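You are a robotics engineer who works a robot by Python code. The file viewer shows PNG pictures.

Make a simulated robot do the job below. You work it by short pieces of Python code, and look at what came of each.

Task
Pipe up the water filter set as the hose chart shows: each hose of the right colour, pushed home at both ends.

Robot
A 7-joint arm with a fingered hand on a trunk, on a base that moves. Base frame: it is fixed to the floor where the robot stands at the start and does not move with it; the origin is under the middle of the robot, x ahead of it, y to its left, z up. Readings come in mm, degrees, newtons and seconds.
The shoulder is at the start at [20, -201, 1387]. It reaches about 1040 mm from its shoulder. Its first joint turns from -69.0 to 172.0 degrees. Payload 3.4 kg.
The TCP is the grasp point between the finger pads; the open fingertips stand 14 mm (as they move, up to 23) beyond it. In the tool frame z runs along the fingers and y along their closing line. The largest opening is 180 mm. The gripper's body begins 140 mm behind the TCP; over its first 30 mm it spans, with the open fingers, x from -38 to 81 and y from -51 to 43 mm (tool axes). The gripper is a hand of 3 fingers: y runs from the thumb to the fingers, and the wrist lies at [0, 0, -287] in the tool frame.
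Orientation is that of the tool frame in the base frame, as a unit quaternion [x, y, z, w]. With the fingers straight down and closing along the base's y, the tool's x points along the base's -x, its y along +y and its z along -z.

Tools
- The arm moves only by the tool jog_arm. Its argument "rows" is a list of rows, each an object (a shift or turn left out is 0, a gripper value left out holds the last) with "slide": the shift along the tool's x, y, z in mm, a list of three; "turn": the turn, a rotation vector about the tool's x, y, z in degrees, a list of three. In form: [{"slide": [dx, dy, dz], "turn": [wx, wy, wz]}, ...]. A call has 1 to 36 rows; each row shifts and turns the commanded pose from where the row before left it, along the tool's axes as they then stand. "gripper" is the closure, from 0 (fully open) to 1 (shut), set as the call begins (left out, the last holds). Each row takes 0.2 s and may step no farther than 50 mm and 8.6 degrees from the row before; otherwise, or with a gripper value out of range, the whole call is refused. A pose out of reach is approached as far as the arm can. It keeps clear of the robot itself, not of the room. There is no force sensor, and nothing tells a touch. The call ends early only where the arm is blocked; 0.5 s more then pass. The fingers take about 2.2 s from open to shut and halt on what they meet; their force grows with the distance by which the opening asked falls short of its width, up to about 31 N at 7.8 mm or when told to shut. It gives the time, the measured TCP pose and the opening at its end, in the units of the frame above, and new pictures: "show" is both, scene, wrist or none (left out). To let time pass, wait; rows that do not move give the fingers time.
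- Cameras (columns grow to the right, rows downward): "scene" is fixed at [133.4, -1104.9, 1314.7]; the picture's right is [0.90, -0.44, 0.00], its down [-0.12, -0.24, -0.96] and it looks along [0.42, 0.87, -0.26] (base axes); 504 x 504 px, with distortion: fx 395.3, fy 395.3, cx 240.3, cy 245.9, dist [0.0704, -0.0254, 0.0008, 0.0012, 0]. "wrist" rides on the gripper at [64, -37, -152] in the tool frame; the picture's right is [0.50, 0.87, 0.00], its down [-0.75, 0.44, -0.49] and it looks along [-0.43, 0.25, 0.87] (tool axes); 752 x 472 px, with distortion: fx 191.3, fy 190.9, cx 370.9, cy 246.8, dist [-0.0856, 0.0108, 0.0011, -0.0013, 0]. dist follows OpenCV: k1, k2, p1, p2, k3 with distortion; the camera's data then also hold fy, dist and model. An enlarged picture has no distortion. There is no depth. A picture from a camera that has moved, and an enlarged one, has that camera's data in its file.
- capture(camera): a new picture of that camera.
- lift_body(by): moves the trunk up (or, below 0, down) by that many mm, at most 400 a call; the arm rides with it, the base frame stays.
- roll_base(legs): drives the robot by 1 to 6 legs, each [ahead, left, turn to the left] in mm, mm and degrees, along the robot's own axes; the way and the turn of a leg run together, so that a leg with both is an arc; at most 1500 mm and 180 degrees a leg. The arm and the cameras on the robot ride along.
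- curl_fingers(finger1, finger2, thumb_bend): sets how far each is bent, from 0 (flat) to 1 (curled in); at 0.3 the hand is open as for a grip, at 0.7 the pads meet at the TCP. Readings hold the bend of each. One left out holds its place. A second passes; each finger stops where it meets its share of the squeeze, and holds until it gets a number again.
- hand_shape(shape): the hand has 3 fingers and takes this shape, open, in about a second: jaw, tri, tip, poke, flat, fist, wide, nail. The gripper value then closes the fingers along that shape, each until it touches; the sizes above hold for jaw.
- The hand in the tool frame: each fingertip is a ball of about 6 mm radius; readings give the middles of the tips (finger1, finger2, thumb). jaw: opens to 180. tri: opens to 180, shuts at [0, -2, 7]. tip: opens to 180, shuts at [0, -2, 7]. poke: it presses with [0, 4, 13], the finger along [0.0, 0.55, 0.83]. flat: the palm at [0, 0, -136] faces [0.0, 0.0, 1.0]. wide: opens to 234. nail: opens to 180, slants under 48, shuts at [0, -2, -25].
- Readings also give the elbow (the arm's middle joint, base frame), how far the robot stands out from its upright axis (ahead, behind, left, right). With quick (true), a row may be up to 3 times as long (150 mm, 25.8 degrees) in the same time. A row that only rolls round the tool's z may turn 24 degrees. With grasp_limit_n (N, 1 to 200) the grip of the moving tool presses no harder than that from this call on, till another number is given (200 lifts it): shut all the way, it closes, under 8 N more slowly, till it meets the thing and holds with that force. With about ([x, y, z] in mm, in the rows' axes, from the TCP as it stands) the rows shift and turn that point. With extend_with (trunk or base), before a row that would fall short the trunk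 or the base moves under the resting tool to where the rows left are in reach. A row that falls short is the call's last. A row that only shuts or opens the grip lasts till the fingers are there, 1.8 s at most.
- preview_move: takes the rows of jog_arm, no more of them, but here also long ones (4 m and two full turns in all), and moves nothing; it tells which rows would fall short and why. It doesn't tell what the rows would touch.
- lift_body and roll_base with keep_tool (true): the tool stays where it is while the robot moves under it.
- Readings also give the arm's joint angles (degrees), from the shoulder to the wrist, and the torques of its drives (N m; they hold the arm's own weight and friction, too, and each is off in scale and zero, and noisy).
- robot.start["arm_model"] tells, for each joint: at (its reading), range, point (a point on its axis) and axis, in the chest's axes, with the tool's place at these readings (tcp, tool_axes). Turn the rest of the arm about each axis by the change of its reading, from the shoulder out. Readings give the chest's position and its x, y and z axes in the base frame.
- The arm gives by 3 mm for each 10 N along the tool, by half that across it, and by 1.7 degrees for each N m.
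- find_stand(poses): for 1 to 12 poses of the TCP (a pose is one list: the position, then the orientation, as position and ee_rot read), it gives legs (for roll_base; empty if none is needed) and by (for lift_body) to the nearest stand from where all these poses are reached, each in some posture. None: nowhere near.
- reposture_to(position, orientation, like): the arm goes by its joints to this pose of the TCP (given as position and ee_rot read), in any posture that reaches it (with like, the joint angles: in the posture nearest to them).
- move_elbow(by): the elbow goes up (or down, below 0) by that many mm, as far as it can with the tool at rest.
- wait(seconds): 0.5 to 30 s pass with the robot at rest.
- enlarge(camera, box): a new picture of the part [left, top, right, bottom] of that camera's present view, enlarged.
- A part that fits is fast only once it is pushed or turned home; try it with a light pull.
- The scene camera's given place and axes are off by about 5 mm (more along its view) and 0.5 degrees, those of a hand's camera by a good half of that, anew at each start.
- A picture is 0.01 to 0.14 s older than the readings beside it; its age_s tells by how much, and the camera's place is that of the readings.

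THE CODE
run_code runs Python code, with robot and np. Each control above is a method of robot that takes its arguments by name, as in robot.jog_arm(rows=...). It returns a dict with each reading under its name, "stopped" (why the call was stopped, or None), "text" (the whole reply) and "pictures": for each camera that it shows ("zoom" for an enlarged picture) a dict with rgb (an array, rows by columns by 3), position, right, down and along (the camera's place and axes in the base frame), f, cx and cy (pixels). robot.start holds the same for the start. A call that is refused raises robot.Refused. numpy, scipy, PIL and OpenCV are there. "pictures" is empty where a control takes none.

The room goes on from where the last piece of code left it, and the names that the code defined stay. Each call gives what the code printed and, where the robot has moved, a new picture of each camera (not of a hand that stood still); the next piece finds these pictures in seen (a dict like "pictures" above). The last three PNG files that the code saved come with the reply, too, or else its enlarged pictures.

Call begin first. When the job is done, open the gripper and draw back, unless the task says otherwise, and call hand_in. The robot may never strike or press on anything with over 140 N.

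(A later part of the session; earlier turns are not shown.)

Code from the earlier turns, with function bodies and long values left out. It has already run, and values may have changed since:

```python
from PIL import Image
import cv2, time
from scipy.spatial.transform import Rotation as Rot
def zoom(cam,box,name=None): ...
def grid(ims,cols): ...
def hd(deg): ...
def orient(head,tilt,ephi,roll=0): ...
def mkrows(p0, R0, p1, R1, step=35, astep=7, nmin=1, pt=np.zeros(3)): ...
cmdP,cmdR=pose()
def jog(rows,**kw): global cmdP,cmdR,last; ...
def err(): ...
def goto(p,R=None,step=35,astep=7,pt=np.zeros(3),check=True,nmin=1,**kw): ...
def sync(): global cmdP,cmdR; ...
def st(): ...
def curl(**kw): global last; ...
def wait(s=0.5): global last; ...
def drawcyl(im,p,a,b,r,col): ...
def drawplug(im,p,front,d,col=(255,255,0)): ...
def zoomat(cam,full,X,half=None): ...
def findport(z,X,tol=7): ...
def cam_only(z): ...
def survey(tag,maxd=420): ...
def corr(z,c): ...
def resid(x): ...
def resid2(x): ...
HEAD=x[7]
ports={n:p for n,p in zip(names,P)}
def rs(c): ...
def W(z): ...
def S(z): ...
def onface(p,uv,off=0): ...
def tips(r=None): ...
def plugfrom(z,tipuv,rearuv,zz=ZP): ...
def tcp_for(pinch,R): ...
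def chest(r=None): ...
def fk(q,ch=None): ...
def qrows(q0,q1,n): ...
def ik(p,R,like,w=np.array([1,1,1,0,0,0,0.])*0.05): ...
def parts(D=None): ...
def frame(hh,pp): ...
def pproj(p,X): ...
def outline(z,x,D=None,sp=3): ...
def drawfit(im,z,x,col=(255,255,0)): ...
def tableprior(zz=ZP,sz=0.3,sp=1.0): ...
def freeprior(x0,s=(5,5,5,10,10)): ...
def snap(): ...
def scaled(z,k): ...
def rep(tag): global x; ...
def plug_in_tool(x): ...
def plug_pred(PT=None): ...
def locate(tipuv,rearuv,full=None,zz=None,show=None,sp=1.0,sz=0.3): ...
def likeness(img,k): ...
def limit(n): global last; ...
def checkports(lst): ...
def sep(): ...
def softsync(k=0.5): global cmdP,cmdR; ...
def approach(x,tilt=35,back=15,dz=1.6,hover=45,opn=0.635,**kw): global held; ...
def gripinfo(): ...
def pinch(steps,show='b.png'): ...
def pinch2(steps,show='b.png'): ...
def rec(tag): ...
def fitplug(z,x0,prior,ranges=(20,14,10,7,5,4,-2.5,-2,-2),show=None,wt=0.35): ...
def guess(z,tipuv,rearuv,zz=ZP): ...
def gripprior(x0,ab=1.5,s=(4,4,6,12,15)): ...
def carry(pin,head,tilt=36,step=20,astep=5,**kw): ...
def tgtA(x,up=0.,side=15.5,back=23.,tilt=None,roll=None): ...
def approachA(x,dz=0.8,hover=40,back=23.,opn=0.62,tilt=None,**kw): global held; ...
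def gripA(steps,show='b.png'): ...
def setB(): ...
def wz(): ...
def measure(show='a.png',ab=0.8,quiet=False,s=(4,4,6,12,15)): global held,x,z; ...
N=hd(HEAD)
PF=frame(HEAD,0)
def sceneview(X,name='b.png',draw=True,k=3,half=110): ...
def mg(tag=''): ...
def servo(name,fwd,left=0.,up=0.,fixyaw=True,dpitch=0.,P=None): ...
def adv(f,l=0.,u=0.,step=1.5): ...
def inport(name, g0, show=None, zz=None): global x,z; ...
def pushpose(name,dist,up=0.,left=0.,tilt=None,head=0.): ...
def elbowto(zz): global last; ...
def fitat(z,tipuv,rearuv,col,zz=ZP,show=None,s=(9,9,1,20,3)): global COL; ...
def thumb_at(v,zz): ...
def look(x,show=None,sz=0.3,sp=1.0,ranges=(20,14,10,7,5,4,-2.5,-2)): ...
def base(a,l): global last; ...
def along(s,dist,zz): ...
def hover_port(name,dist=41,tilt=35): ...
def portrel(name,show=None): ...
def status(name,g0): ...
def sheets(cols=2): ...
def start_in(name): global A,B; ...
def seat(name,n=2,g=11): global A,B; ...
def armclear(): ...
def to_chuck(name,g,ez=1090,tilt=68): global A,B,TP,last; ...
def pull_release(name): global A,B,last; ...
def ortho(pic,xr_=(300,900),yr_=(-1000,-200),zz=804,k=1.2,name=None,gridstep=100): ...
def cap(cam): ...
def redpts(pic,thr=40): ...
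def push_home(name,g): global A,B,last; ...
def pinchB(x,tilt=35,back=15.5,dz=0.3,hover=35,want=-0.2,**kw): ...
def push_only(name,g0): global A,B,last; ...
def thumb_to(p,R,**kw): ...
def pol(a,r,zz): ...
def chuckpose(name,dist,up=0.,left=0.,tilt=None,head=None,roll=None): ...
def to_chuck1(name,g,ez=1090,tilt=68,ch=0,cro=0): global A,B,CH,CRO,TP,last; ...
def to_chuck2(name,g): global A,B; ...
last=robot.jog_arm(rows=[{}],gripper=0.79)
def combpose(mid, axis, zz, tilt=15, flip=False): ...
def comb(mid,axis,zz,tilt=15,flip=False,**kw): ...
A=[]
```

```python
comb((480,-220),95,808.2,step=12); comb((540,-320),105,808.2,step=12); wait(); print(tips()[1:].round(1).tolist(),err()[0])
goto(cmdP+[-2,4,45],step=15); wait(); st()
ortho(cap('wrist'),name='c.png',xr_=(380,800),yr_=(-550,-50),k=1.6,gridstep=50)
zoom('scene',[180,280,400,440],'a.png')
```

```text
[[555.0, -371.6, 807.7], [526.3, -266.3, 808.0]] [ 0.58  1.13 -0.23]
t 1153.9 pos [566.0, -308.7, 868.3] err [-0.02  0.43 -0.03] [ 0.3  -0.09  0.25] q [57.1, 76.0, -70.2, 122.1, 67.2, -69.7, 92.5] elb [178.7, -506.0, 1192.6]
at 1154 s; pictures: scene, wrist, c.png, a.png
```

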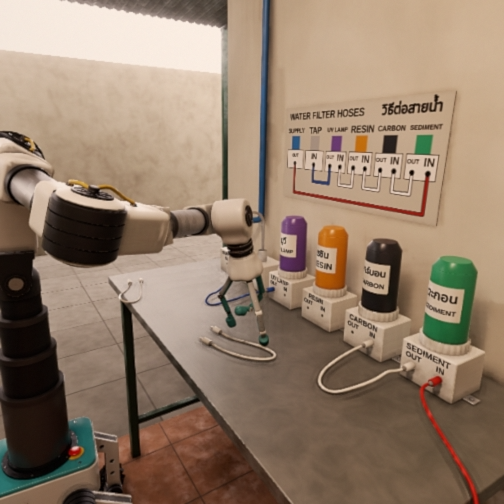

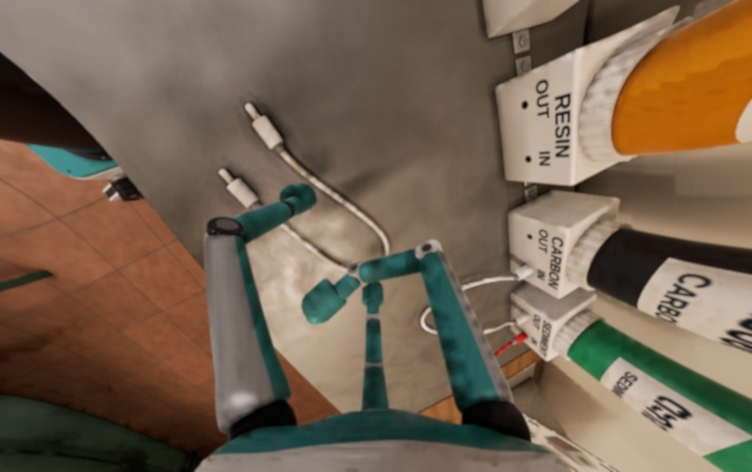

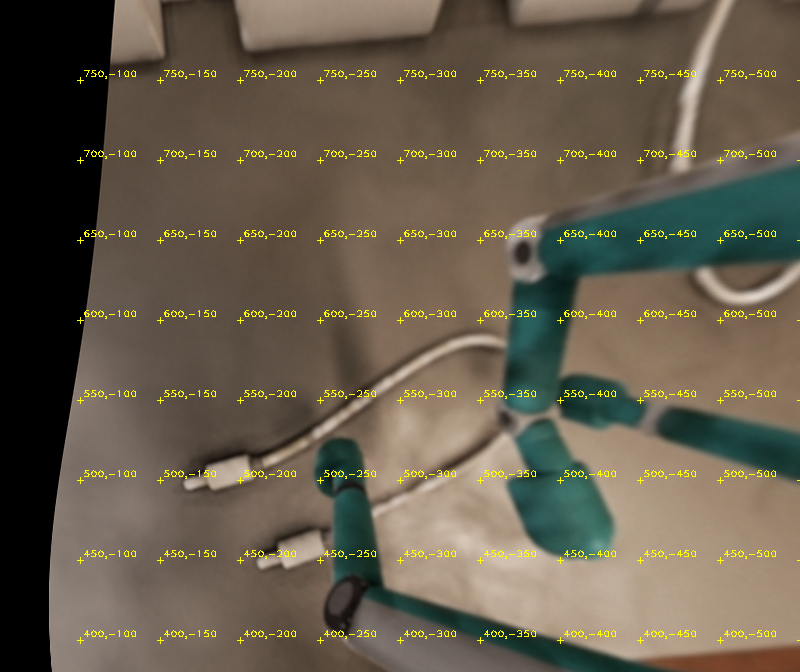

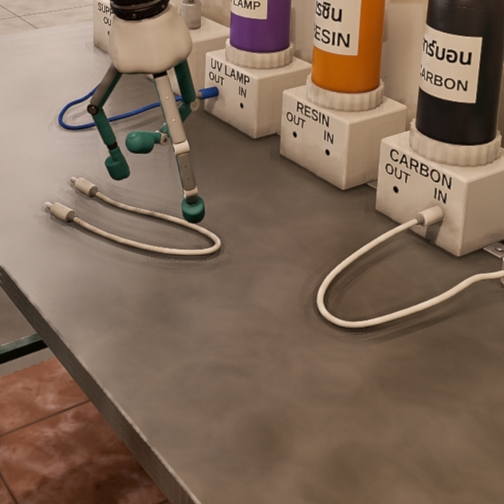

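```python
goto(cmdP+[0,0,25]); curl(finger2=0.40,thumb_bend=0.40); wait(); hs=sep()/2; print(hs)
ap=np.array([556,-366.])
def combA(ap,axis,zz,tilt=0,**kw):  # thumb at the apex
    return comb(np.array(ap)+hs*hd(axis)[:2],axis,zz,tilt,True,**kw)
sync()
comb((540,-310),150,880,5,astep=8); comb((540,-310),220,880,0,astep=8); combA(ap,113,860,-8,astep=8); wait(); st(); print(tips().round(1))
Fw=cap('wrist'); im=ortho(Fw,xr_=(380,800),yr_=(-550,-50),k=1.6,gridstep=50)
for t in tips()[1:]: cv2.circle(im,(int((-50-t[1])*1.6),int((800-t[0])*1.6)),10,(255,0,0),1)
Image.fromarray(im).save('c.png')
```

```text
63.45
t 1162.9 pos [496.9, -320.5, 862.9] err [0.42 1.49 1.57] [-0.25  0.07 -0.42] q [63.8, 81.9, -78.2, 128.3, 72.7, -73.2, -94.2] elb [150.9, -517.7, 1213.4]
[[ 528.3 -306.5  938.7]
 [ 507.4 -247.8  861.2]
 [ 556.1 -364.9  861.7]]
at 1163 s; pictures: scene, wrist, c.png
```

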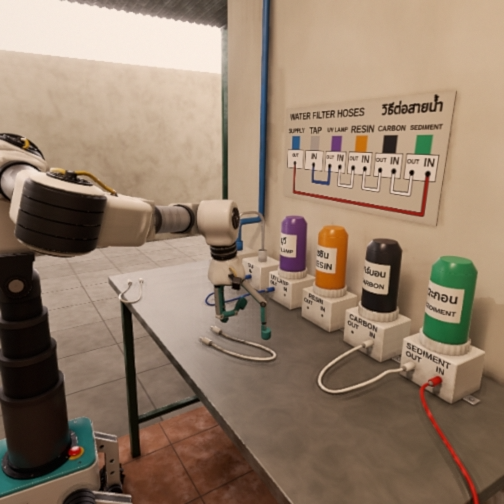

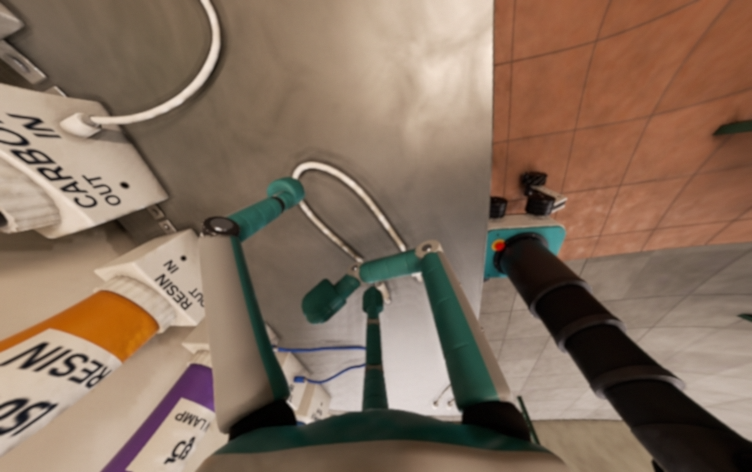

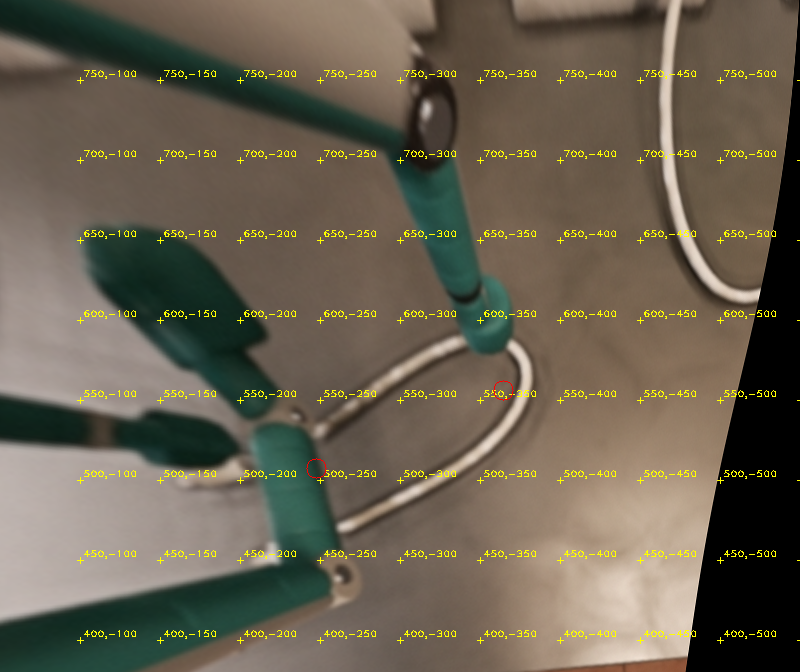

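```python
softsync(); combA((555,-357),115,820,-8,step=15); wait(); softsync(); combA((555,-357),115,808.5,-8,step=4,check=False); wait(); print(tips()[1:].round(1).tolist(),err()[0])
A=[]
for axs,tl,apx in [(85,-8,(552,-364)),(55,-4,(552,-364)),(25,0,(552,-364)),(-5,0,(552,-364))]:
    combA(apx,axs,808.3,tl,step=10,astep=5); print(tips()[1:].round(1).tolist(),err()[0]); A.append(cv2.resize(cap('scene')['rgb'][280:430,180:400],None,fx=2.2,fy=2.2))
Image.fromarray(grid(A,2)).save('a.png'); wait(); st()
def topmap(name='c.png',xr_=(380,800),yr_=(-550,-50),k=1.6,cam='wrist'):
    im=ortho(cap(cam),xr_=xr_,yr_=yr_,k=k,gridstep=50)
    for t in tips()[1:]: cv2.circle(im,(int((yr_[1]-t[1])*k),int((xr_[1]-t[0])*k)),int(6*k),(255,0,0),1)
    Image.fromarray(im).save(name)
topmap()
```

```text
[[500.4, -242.4, 809.5], [553.8, -357.5, 810.0]] [-1.08 -0.41  1.27]
[[562.5, -237.2, 809.5], [550.9, -363.5, 809.6]] [-0.81  0.6   1.07]
[[624.5, -260.1, 810.0], [551.5, -363.8, 809.7]] [-0.34  0.21  1.35]
[[668.4, -309.0, 809.7], [553.7, -363.2, 809.3]] [1.36 0.98 1.15]
[[680.5, -373.2, 807.4], [552.2, -363.3, 808.2]] [0.04 0.86 0.25]
t 1174.6 pos [618.8, -331.8, 815.0] err [0.04 0.86 0.15] [ 0.3  -0.16  0.13] q [61.6, 58.3, -71.0, 95.4, 73.8, -84.3, 10.4] elb [273.7, -449.3, 1150.3]
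at 1175 s; pictures: scene, wrist, a.png, c.png
```

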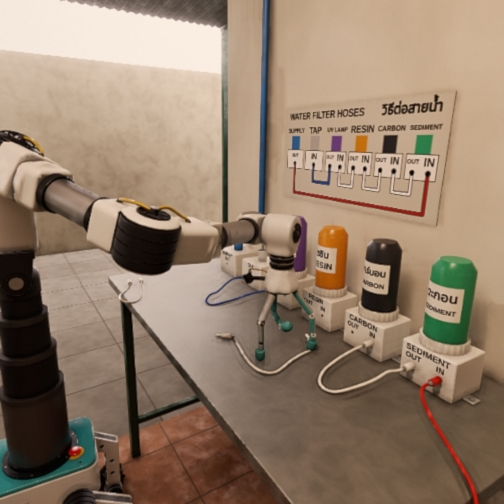

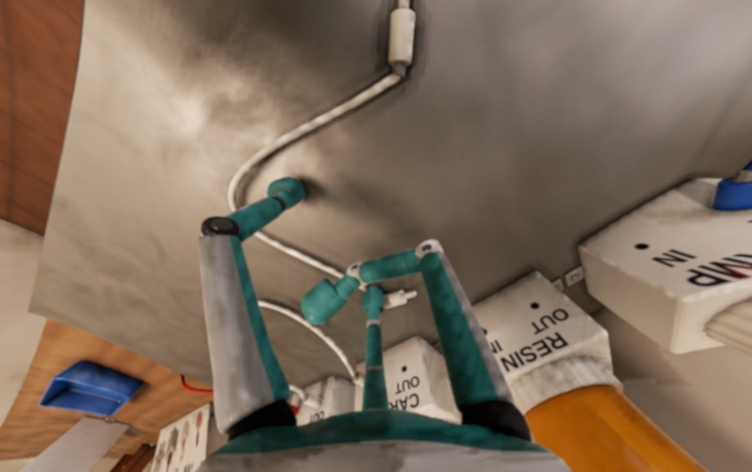

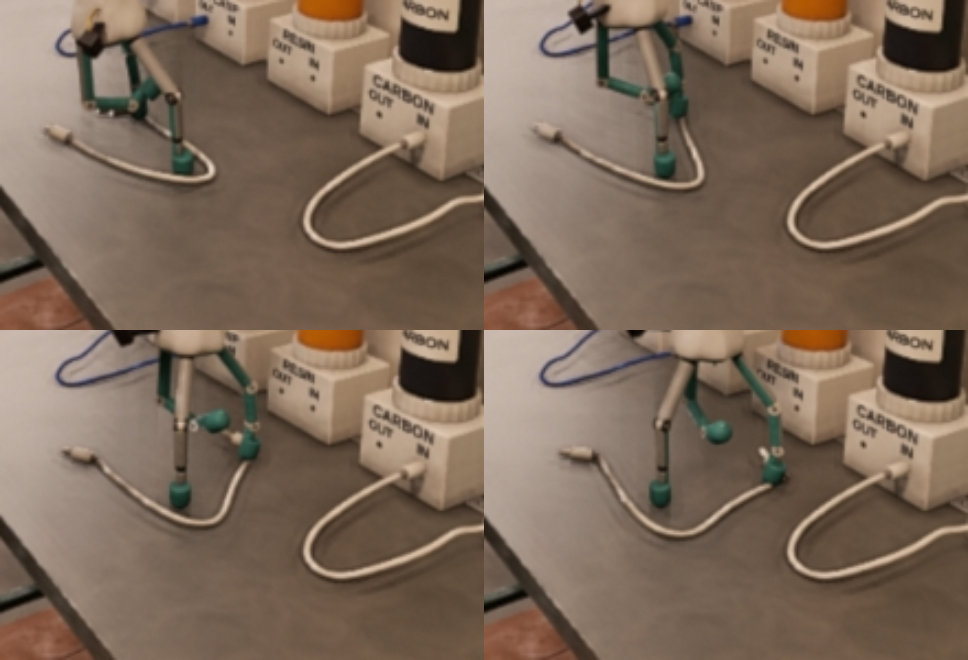

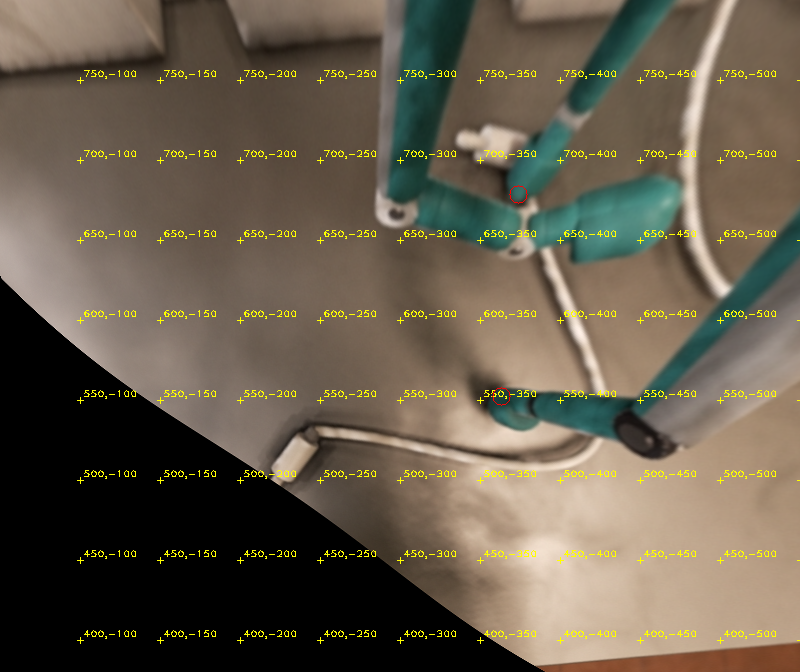

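```python
goto(cmdP+[-3,3,30],step=15); combA((540,-385),103,840,-8,astep=8); wait(); softsync(); combA((540,-385),103,808.5,-8,step=8,check=False); wait(); print(tips()[1:].round(1).tolist(),err()[0])
A=[]
for axs,tl,apx in [(75,-8,(540,-392)),(55,-4,(540,-395)),(38,0,(540,-395))]:
    combA(apx,axs,808.3,tl,step=10,astep=5); print(tips()[1:].round(1).tolist(),err()[0]); A.append(cv2.resize(cap('scene')['rgb'][280:430,180:400],None,fx=2.2,fy=2.2))
topmap('b.png')
combA((450,-400),38,808.3,0,step=10); wait(); A.append(cv2.resize(cap('scene')['rgb'][280:430,180:400],None,fx=2.2,fy=2.2))
Image.fromarray(grid(A,2)).save('a.png'); st(); topmap()
```

```text
[[511.3, -260.5, 808.3], [539.8, -384.3, 807.8]] [-0.17  0.8  -0.42]
[[573.7, -268.5, 809.0], [540.6, -391.2, 808.8]] [0.74 0.9  0.68]
[[611.0, -289.9, 810.0], [538.0, -393.8, 809.4]] [-1.88  1.19  1.45]
[[639.2, -316.7, 809.0], [539.0, -394.8, 808.2]] [-0.88  0.2   0.25]
t 1189.7 pos [476.9, -331.3, 816.1] err [-0.38  0.3   0.95] [ 0.04 -0.21  0.02] q [53.6, 77.3, -73.0, 122.9, 71.4, -77.4, -21.3] elb [163.7, -507.0, 1193.0]
at 1190 s; pictures: scene, wrist, b.png, a.png, c.png
```

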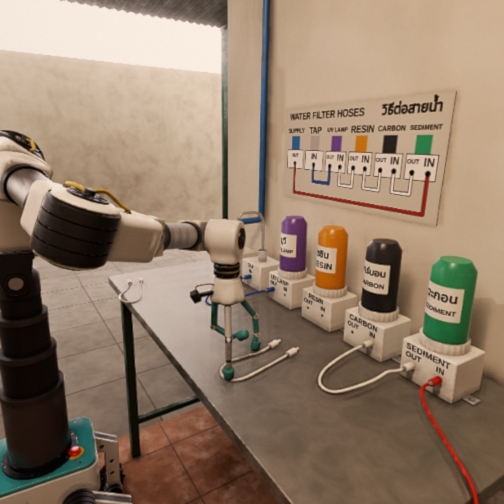

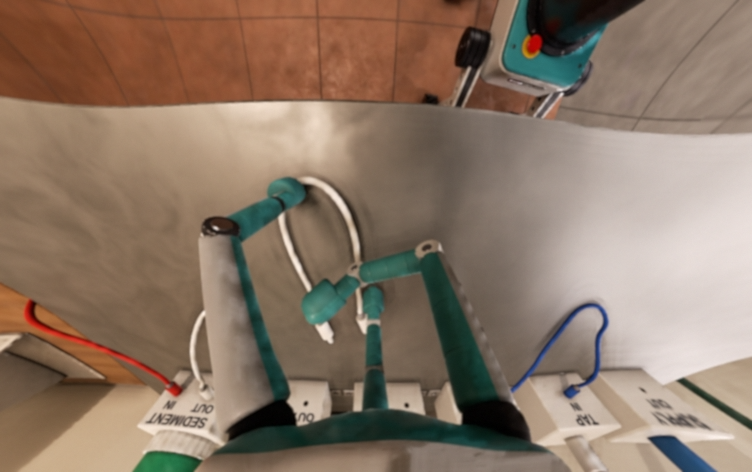

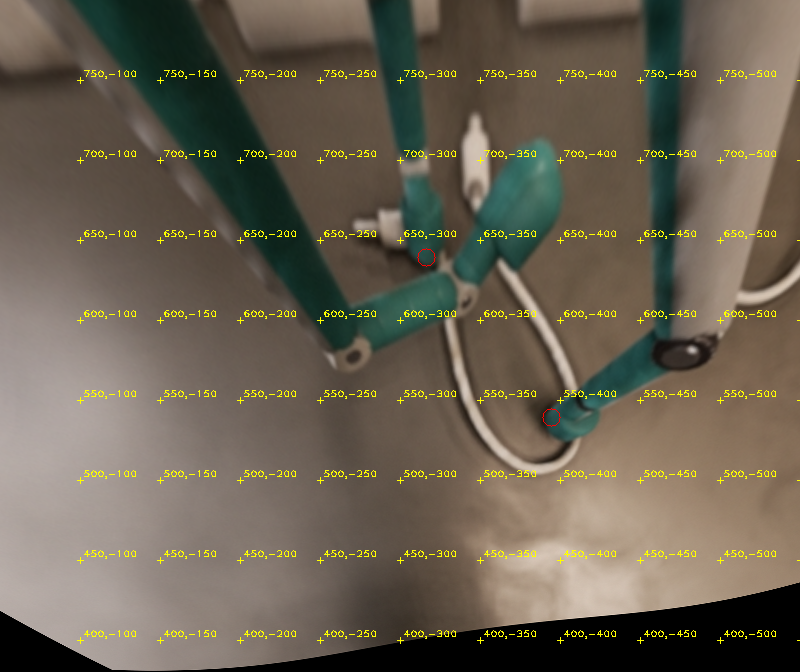

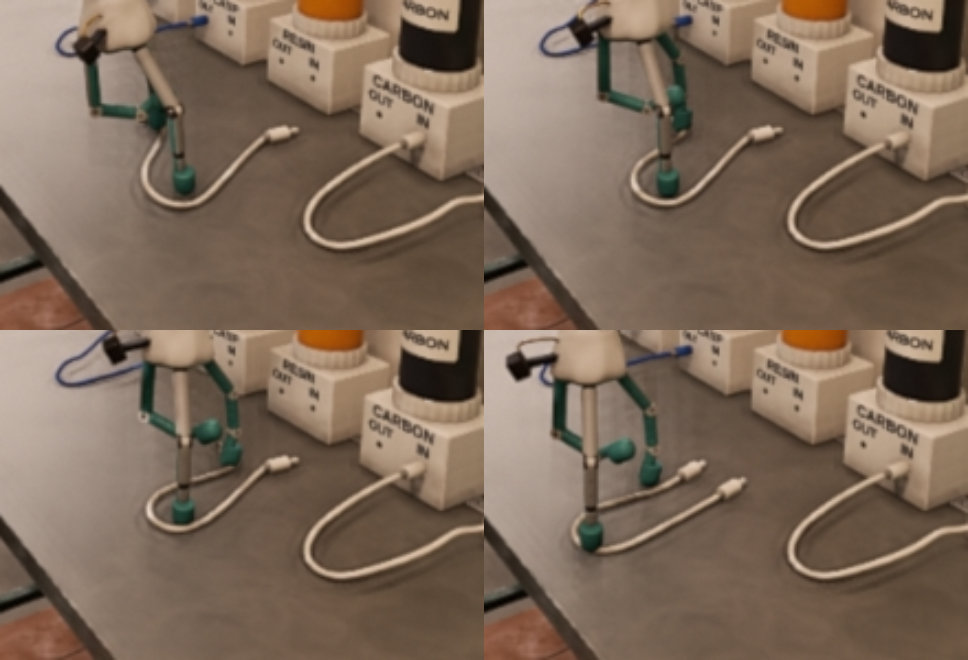

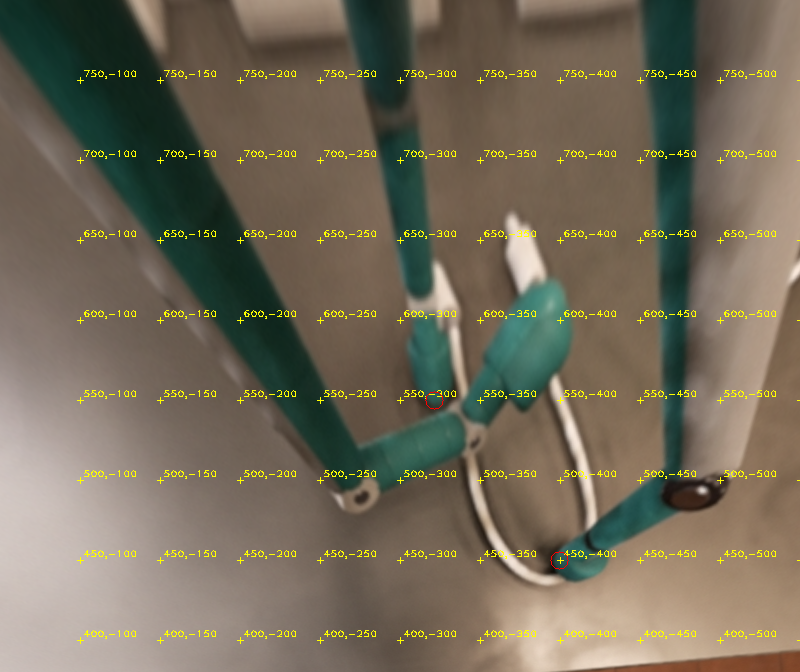

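```python
goto(cmdP+[4,2,50],step=15); curl(finger2=0.635,thumb_bend=0.635)
carry([540,-380,880],70,20,astep=8); carry([605,-395,860],18,35,astep=8); wait(); st()
checkports(['cao','rei','reo'])
z=W(zoom('wrist',[290,150,450,250],'a.png'))
```

```text
t 1196.4 pos [606.4, -395.4, 873.0] err [-0.84 -1.11  2.45] [ 0.2  -0.29 -0.05] q [45.6, 87.4, -68.7, 115.3, 64.5, -34.8, 80.1] elb [109.8, -522.9, 1232.0]
{'cao': array([ 0.  , -0.04, -0.34]), 'rei': array([-0.02,  0.26, -0.44]), 'reo': array([-0.01,  0.12, -0.43])}
at 1196 s; pictures: scene, wrist, a.png
```

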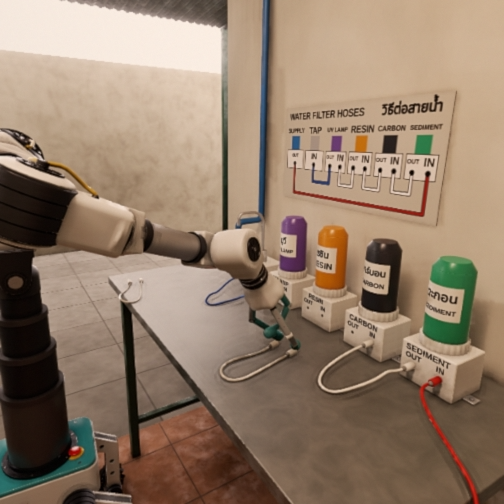

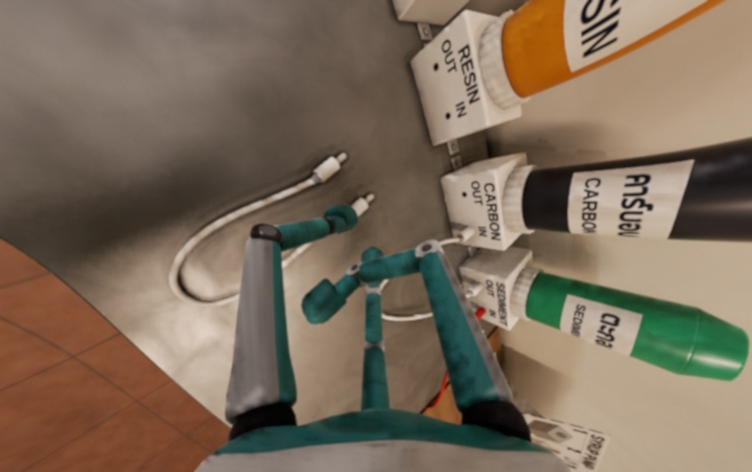

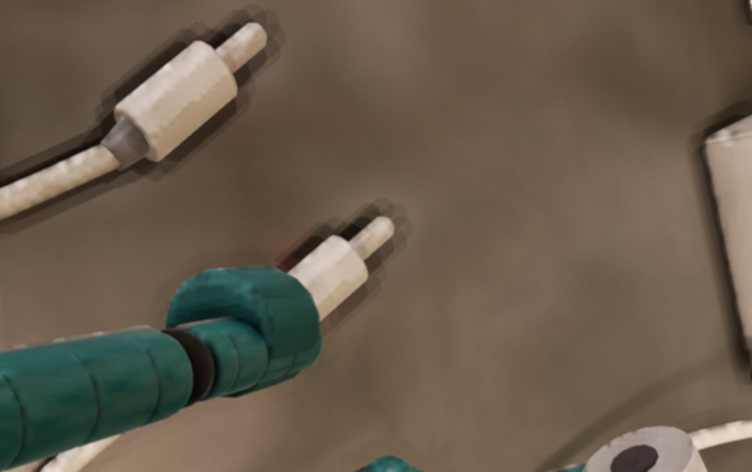

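```python
x=fitat(z,(392,221),(292,303),'white',show='b.png'); x[2]=808; x[4]=0.5
pinchB(x,back=16.5,hover=25)
carry(ports['cao']-100*N+[0,6,-24],HEAD+6,35,step=8,astep=4,check=False); mg()
carry(ports['cao']-60*N+[0,0,-14],HEAD,35,step=8,astep=4,check=False)
carry(ports['cao']-44*N+[0,0,-2],HEAD,35,step=7,astep=4,check=False); wait(); mg('hover')
servo('cao',-4); mg(); P,tip=portrel('cao')
```

```text
white [ 639.87 -370.38  808.07   20.     -0.31] {'n': 85, 'of': 112, 'med': 0.12}
look [ 640.32 -370.55  808.12   20.2     0.34] {'n': 167, 'of': 172, 'med': 0.36}
look [ 640.71 -370.12  808.21   20.25    0.29] {'n': 182, 'of': 184, 'med': 0.16}
look [ 639.81 -370.02  808.22   20.29    0.15] {'n': 174, 'of': 183, 'med': 0.14}
tips in plug frame [[-15.5, -14.7, 0.4], [-15.5, 15.1, 1.0]]
t 1203.8 pos [627.8, -373.9, 819.4] err [0.45 1.16 0.46] [ 0.07  0.14 -0.04] q [49.3, 81.0, -76.7, 109.6, 60.2, -31.3, 80.5] elb [141.4, -516.1, 1202.0]
  tips [[-14.9, -13.2, 1.1], [-13.9, 13.0, 1.0]] z [809.3 809.3] errz 0.4
  tips [[-17.0, -12.1, -0.2], [-16.5, 14.1, -0.8]] z [808.  807.4] errz 0.3
lifted t 1212.2 plug [ 641.55 -369.55  813.93   21.59    0.01] {'n': 134, 'of': 184, 'med': 0.17} tool [ 5.38  3.26 16.79] tilt 35.3 az 28.5
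  back 15.6 above 0.4 side -0.6 sep 23.5
 t 1214.4 plug [ 707.01 -400.7   816.84   12.32   -0.77] {'n': 113, 'of': 186, 'med': 0.23} tool [ 4.92  2.13 17.8 ] tilt 36.0 az 28.8
  back 15.4 above 1.5 side -1.4 sep 23.5
hover t 1217.6 plug [ 763.17 -403.32  837.82    6.46   -0.01] {'n': 122, 'of': 188, 'med': 0.25} tool [ 4.55  2.34 16.86] tilt 35.0 az 28.5
  back 14.7 above 1.2 side -1.0 sep 23.5
port seen [-0.79 -0.14  0.  ] tip rel (fwd,left,up) [-10.22   0.89  -2.72] yaw 1.1 pitch -0.0
 t 1219.1 plug [ 770.77 -402.8   842.4     9.31    8.34] {'n': 123, 'of': 193, 'med': 0.19} tool [ 7.05  3.23 15.51] tilt 26.8 az 24.5
  back 16.1 above 0.8 side -0.4 sep 23.5
port seen [ 0.94 -0.17  0.  ] tip rel (fwd,left,up) [-4.54  1.53  4.22] yaw 3.9 pitch 8.3
at 1219 s; pictures: scene, wrist, b.png, a.png
```

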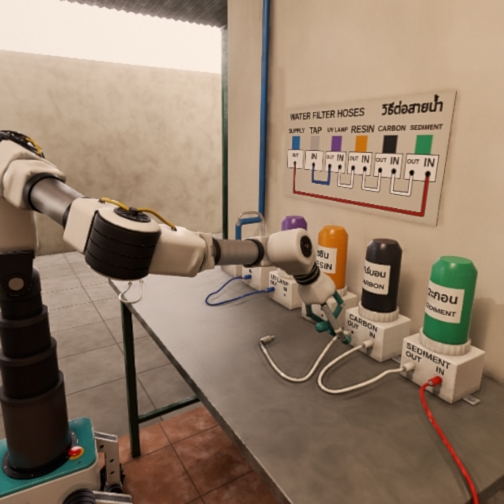

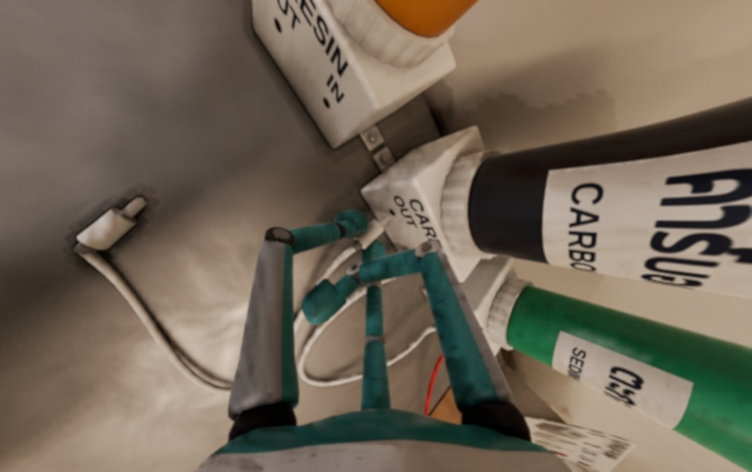

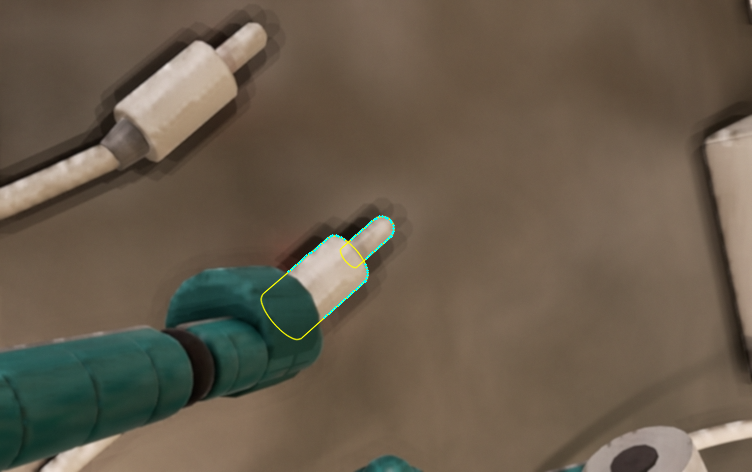

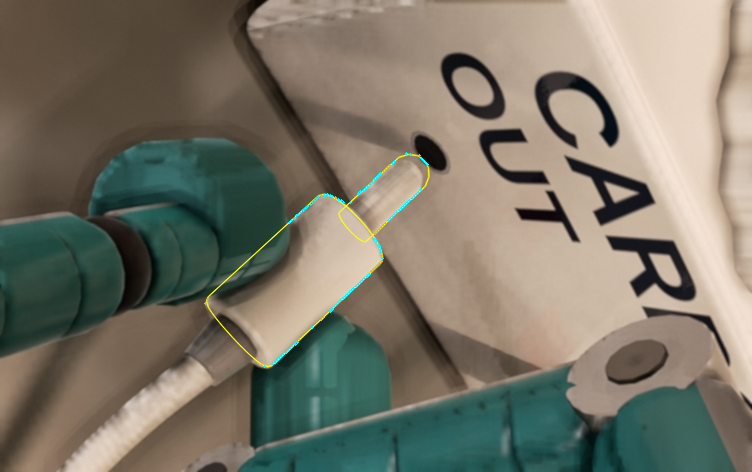

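```python
held=(np.array([4.55,2.34,16.86]),np.array([np.cos(np.radians(34))*np.cos(np.radians(28.5)),np.cos(np.radians(34))*np.sin(np.radians(28.5)),np.sin(np.radians(34))]))
adv(-3,step=3); mg(); P,tip=portrel('cao'); sceneview(ports['cao'],'b.png',half=90)
```

```text
t 1220.1 plug [ 766.8  -403.52  841.71    5.67    0.17] {'n': 124, 'of': 186, 'med': 0.22} tool [ 5.41  3.72 17.24] tilt 35.1 az 28.4
  back 16.0 above 0.6 side -0.2 sep 23.5
port seen [ 0.1 -0.2  0. ] tip rel (fwd,left,up) [-7.51  0.18  1.22] yaw 0.3 pitch 0.2
at 1220 s; pictures: scene, wrist, a.png, b.png
```

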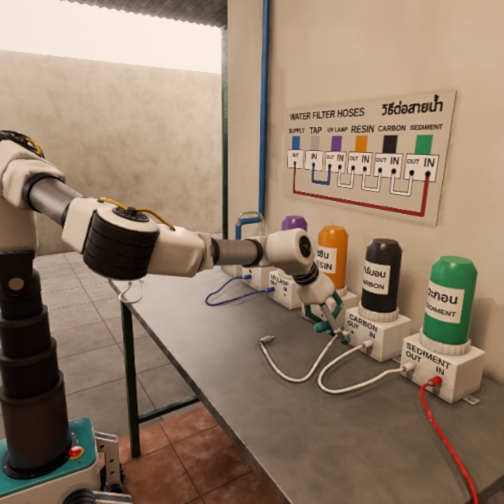

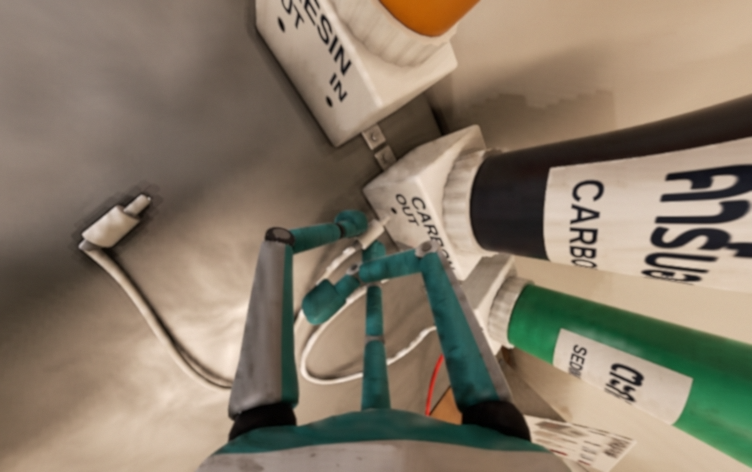

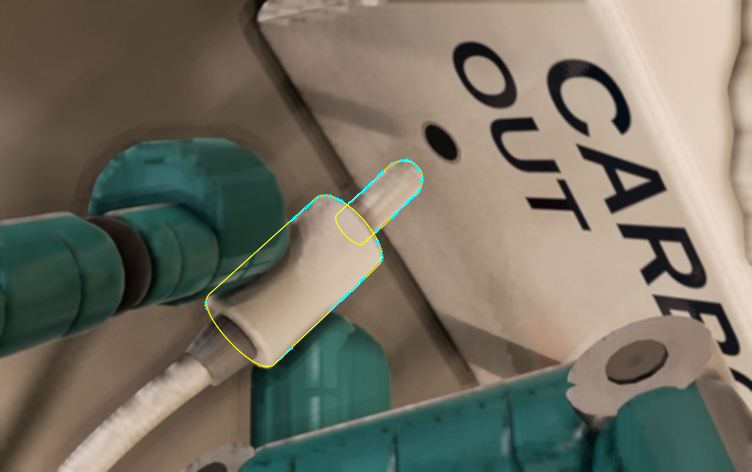

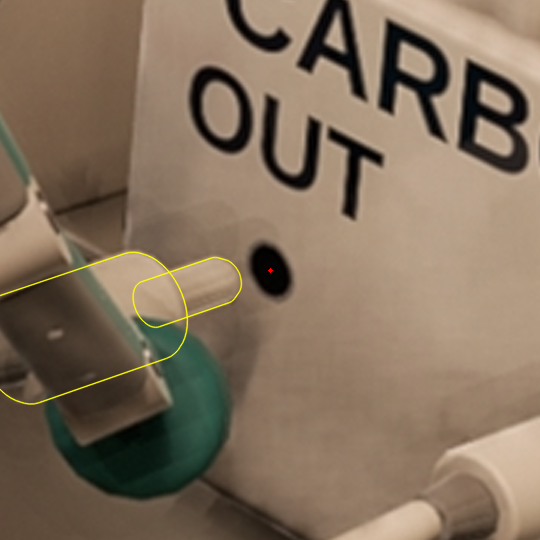

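```python
g=start_in('cao')
```

```text
port seen [ 0.1 -0.2  0. ] tip rel (fwd,left,up) [-7.51  0.18  1.22] yaw 0.3 pitch 0.2
gap 18.5 72 0.19 tips [[-32.5, -11.2, -1.3], [-31.4, 12.2, -0.1]] err [ 0.7  1.8 -1.3] tq [17.98, 9.88, 10.71, 1.95]
gap 14.0 77 0.17 tips [[-29.6, -13.6, -0.8], [-28.5, 9.8, 0.4]] err [ 0.6 -0.6 -0.8] tq [18.27, 10.55, 10.71, 1.86]
gap 11.6 79 0.22 tips [[-28.7, -12.9, -1.2], [-27.6, 10.5, -0.0]] err [-0.9  0.1 -1.2] tq [19.05, 9.67, 10.88, 1.62]
gap 10.8 74 0.23 tips [[-27.4, -12.0, 0.8], [-25.6, 11.7, 1.9]] err [-1.4  1.3  0.7] tq [20.01, 8.95, 11.42, 1.63]
at 1225 s; pictures: scene, wrist, a.png, b.png
```

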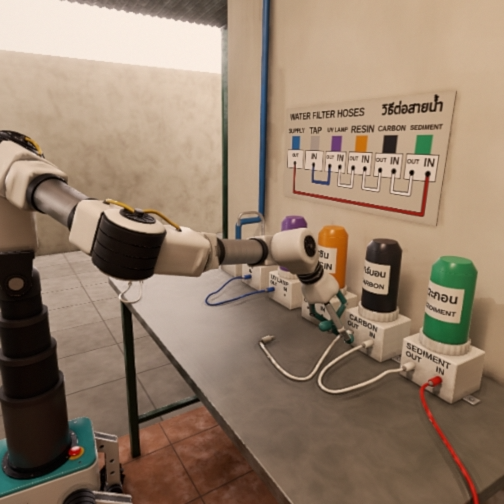

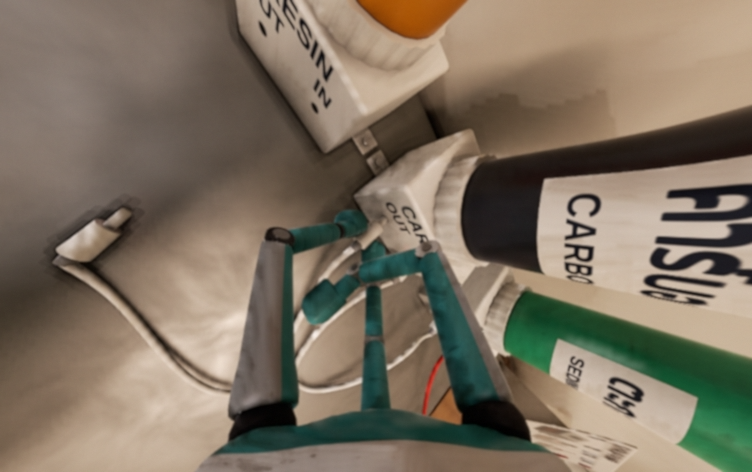

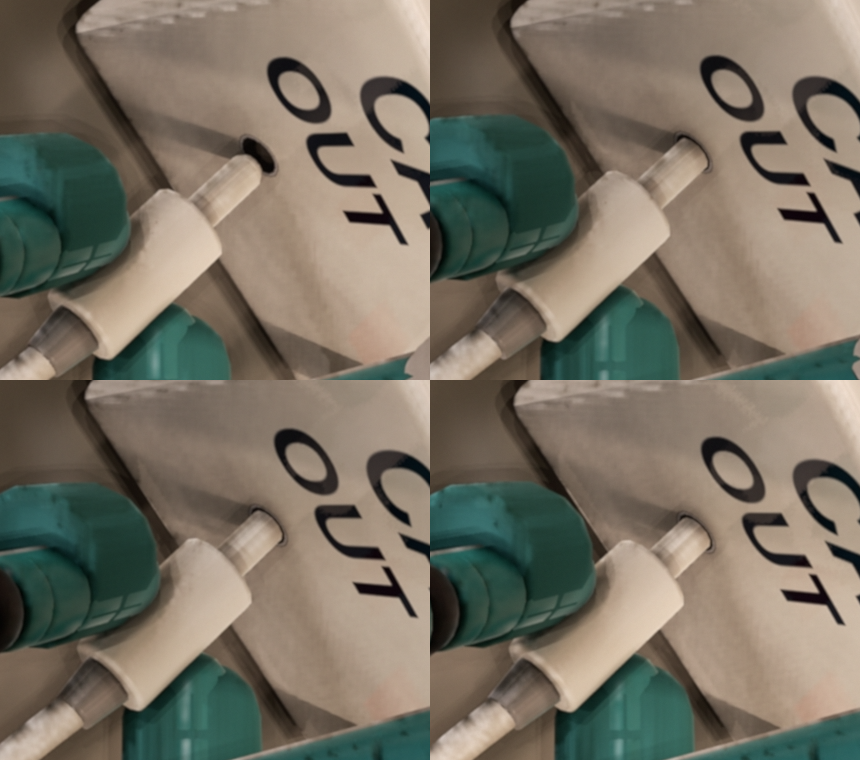

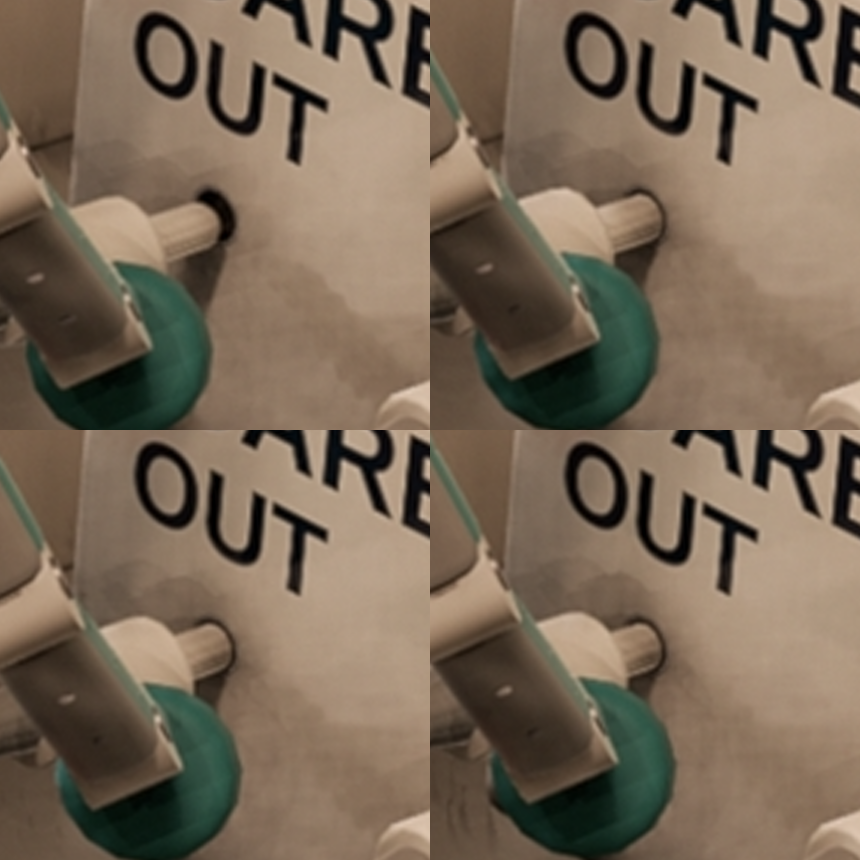

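```python
g=seat('cao',n=1)
if g<12: 
    g=to_chuck1('cao',10.3); g=to_chuck2('cao',10.5)
```

```text
gap 9.8 74 0.2 tips [[-25.1, -13.0, -0.7], [-22.8, 9.9, 1.1]] err [-1.1 -0.4 -0.1] tq [20.87, 8.65, 11.95, 1.62]
gap 10.7 116 0.35 tips [[-25.9, -17.1, -2.6], [-25.7, 16.6, -0.8]] err [-0.9 -0.3 -0.4] tq [19.0, 9.77, 10.57, 1.83]
gap 10.8 118 0.36 tips [[-25.9, -17.1, -2.5], [-25.7, 16.6, -0.7]] err [-0.9 -0.3 -0.3] tq [18.79, 9.53, 10.55, 1.84]
arm pts z [1086. 1032. 1007.  986.] x [132. 237. 479. 530.] q [13.2, 65.1, -36.0, 90.8, -15.1, -10.2, 141.9]
gap 9.9 107 0.31 tips [[-22.0, 0.0, 42.4], [-35.3, -21.0, 8.4], [-36.4, 21.1, 7.9]] err [-0.8  0.  -0. ] tq [13.07, 18.29, 9.42, 4.09]
arm pts z [1035.  979.  954.  934.] x [138. 242. 489. 540.] q [11.9, 55.8, -31.6, 82.1, -18.0, -5.3, 136.6]
gap 11.9 126 0.35 tips [[-18.5, -0.4, 22.8], [-32.1, -22.1, -11.4], [-32.8, 20.5, -11.8]] err [ 0.3 -0.2  0.6] tq [13.01, 17.43, 8.91, 4.2]
plug at grip [-30.4   0.5  -1.2] centre [-28.7  -0.2  -0.4]
at 1242 s; pictures: scene, wrist, a.png, b.png
```

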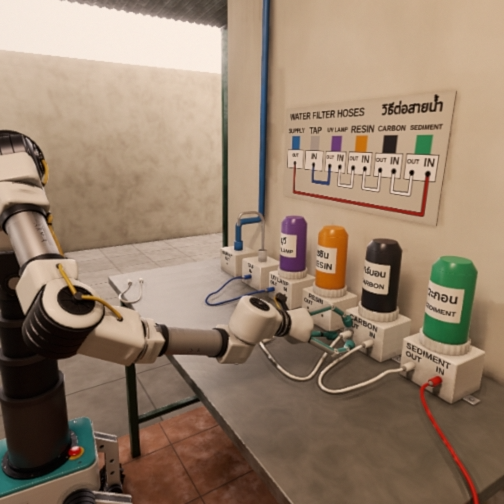

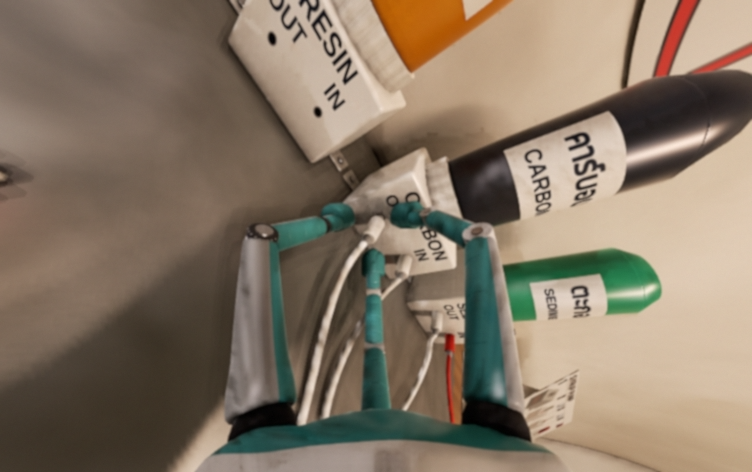

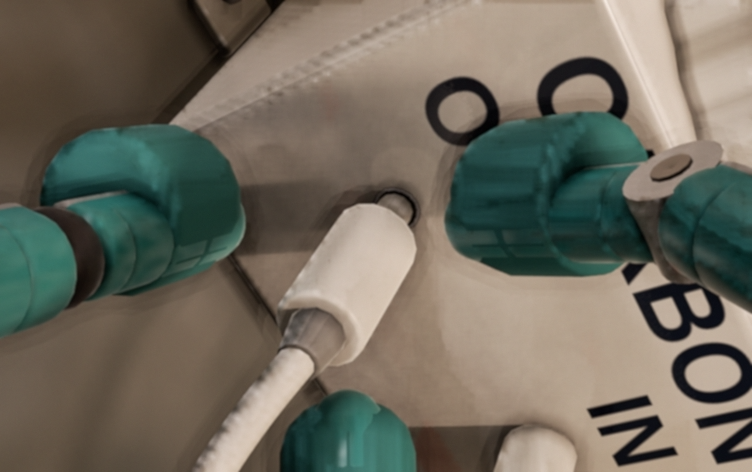

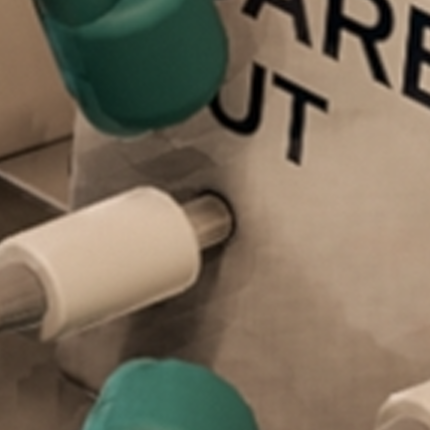

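```python
goto(cmdP+PF@np.array([-0.8,0.5,-0.5]),check=False)
g=push_home('cao',11.0); armclear()
```

```text
gap 11.9 35 0.15 tips [[-25.3, 0.7, 10.5], [-29.2, -10.3, -4.7], [-29.8, 10.2, -3.6]] err [1.3 0.6 1.9] tq [11.14, 16.48, 8.43, 4.24]
radial 11.0
  pushed 4.0 moved 1.2 err -2.5 [11.87, 15.27, 7.37, 3.87]
  pushed 8.0 moved 4.5 err -3.2 [11.72, 15.69, 7.05, 3.92]
  pushed 10.5 moved 6.5 err -3.7 [13.37, 14.97, 7.45, 4.16]
  pushed 13.0 moved 7.6 err -5.1 [14.34, 14.57, 7.83, 4.12]
  pushed 15.5 moved 8.9 err -6.3 [14.98, 13.2, 7.69, 4.28]
  pushed 18.0 moved 12.3 err -5.4 [14.32, 13.05, 7.09, 4.22]
  pushed 20.5 moved 13.8 err -6.4 [15.7, 12.72, 8.52, 4.06]
  pushed 23.0 moved 13.4 err -9.3 [17.82, 12.63, 8.5, 4.78]
gap -1.8 27 0.1 tips [[-14.0, -0.3, 10.5], [-18.7, -10.0, -4.2], [-18.4, 8.5, -2.9]] err [-9.3 -0.   1.7] tq [17.82, 12.63, 8.5, 4.78]
arm pts z [1035.  979.  955.  935.] x [151. 255. 503. 553.] q [15.9, 54.8, -34.8, 79.4, -16.7, -5.2, 135.7]
at 1257 s; pictures: scene, wrist, a.png, b.png
```

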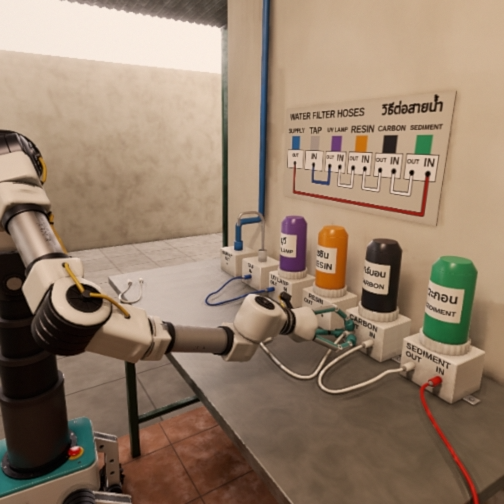

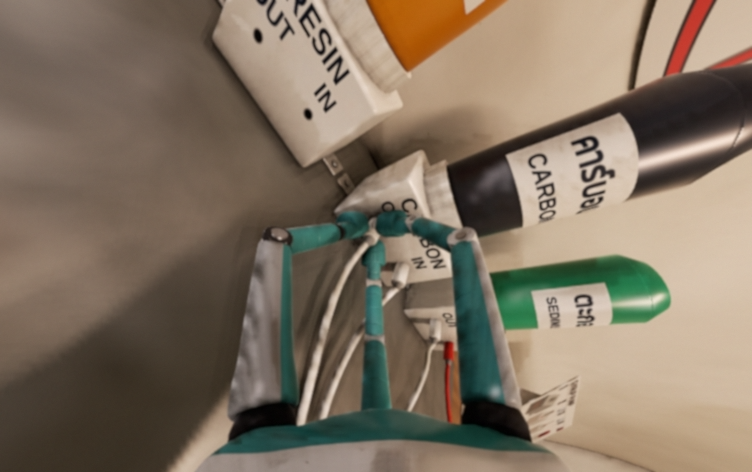

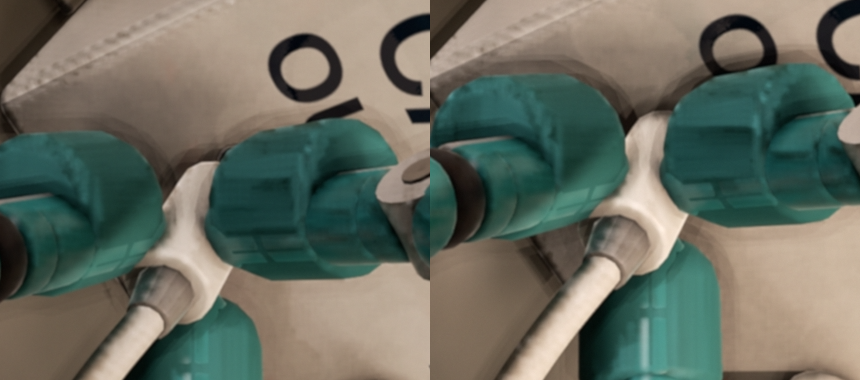

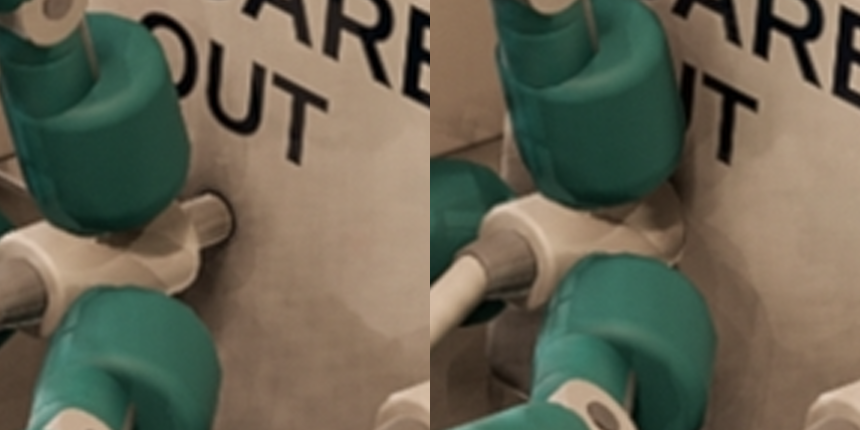

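```python
print(pull_release('cao'))
sync(); goto([700,-360,930],orient(HEAD,45,30)); goto([620,-300,900],orient(HEAD,35,30)); setB(); st()
carry([600,-300,870],0,35); wait()
z=W(zoom('wrist',[250,130,450,270],'c.png'))
```

```text
gap -3.5 33 0.3 tips [[-14.9, -0.4, 9.8], [-18.7, -10.9, -4.2], [-20.7, 8.4, -3.2]] err [ 2.1 -0.2  1.2] tq [8.97, 15.19, 5.77, 3.37]
gap -0.9 120 0.11 tips [[-9.9, 0.8, 23.6], [-24.0, -21.3, -11.3], [-24.0, 22.1, -11.8]] err [0.9 0.3 1.1] tq [13.45, 16.79, 8.93, 4.05]
(np.float64(-3.5054459403313225), np.float64(-0.8977281414390598))
[1.0, 0.63, 0.64]
t 1276.5 pos [622.2, -297.2, 901.2] err [2.2 2.8 1.2] [-0.23 -0.02 -0.4 ] q [47.5, 78.0, -67.3, 126.2, 41.5, -55.5, 115.2] elb [156.9, -508.1, 1190.9]
at 1278 s; pictures: scene, wrist, a.png, b.png, c.png
```

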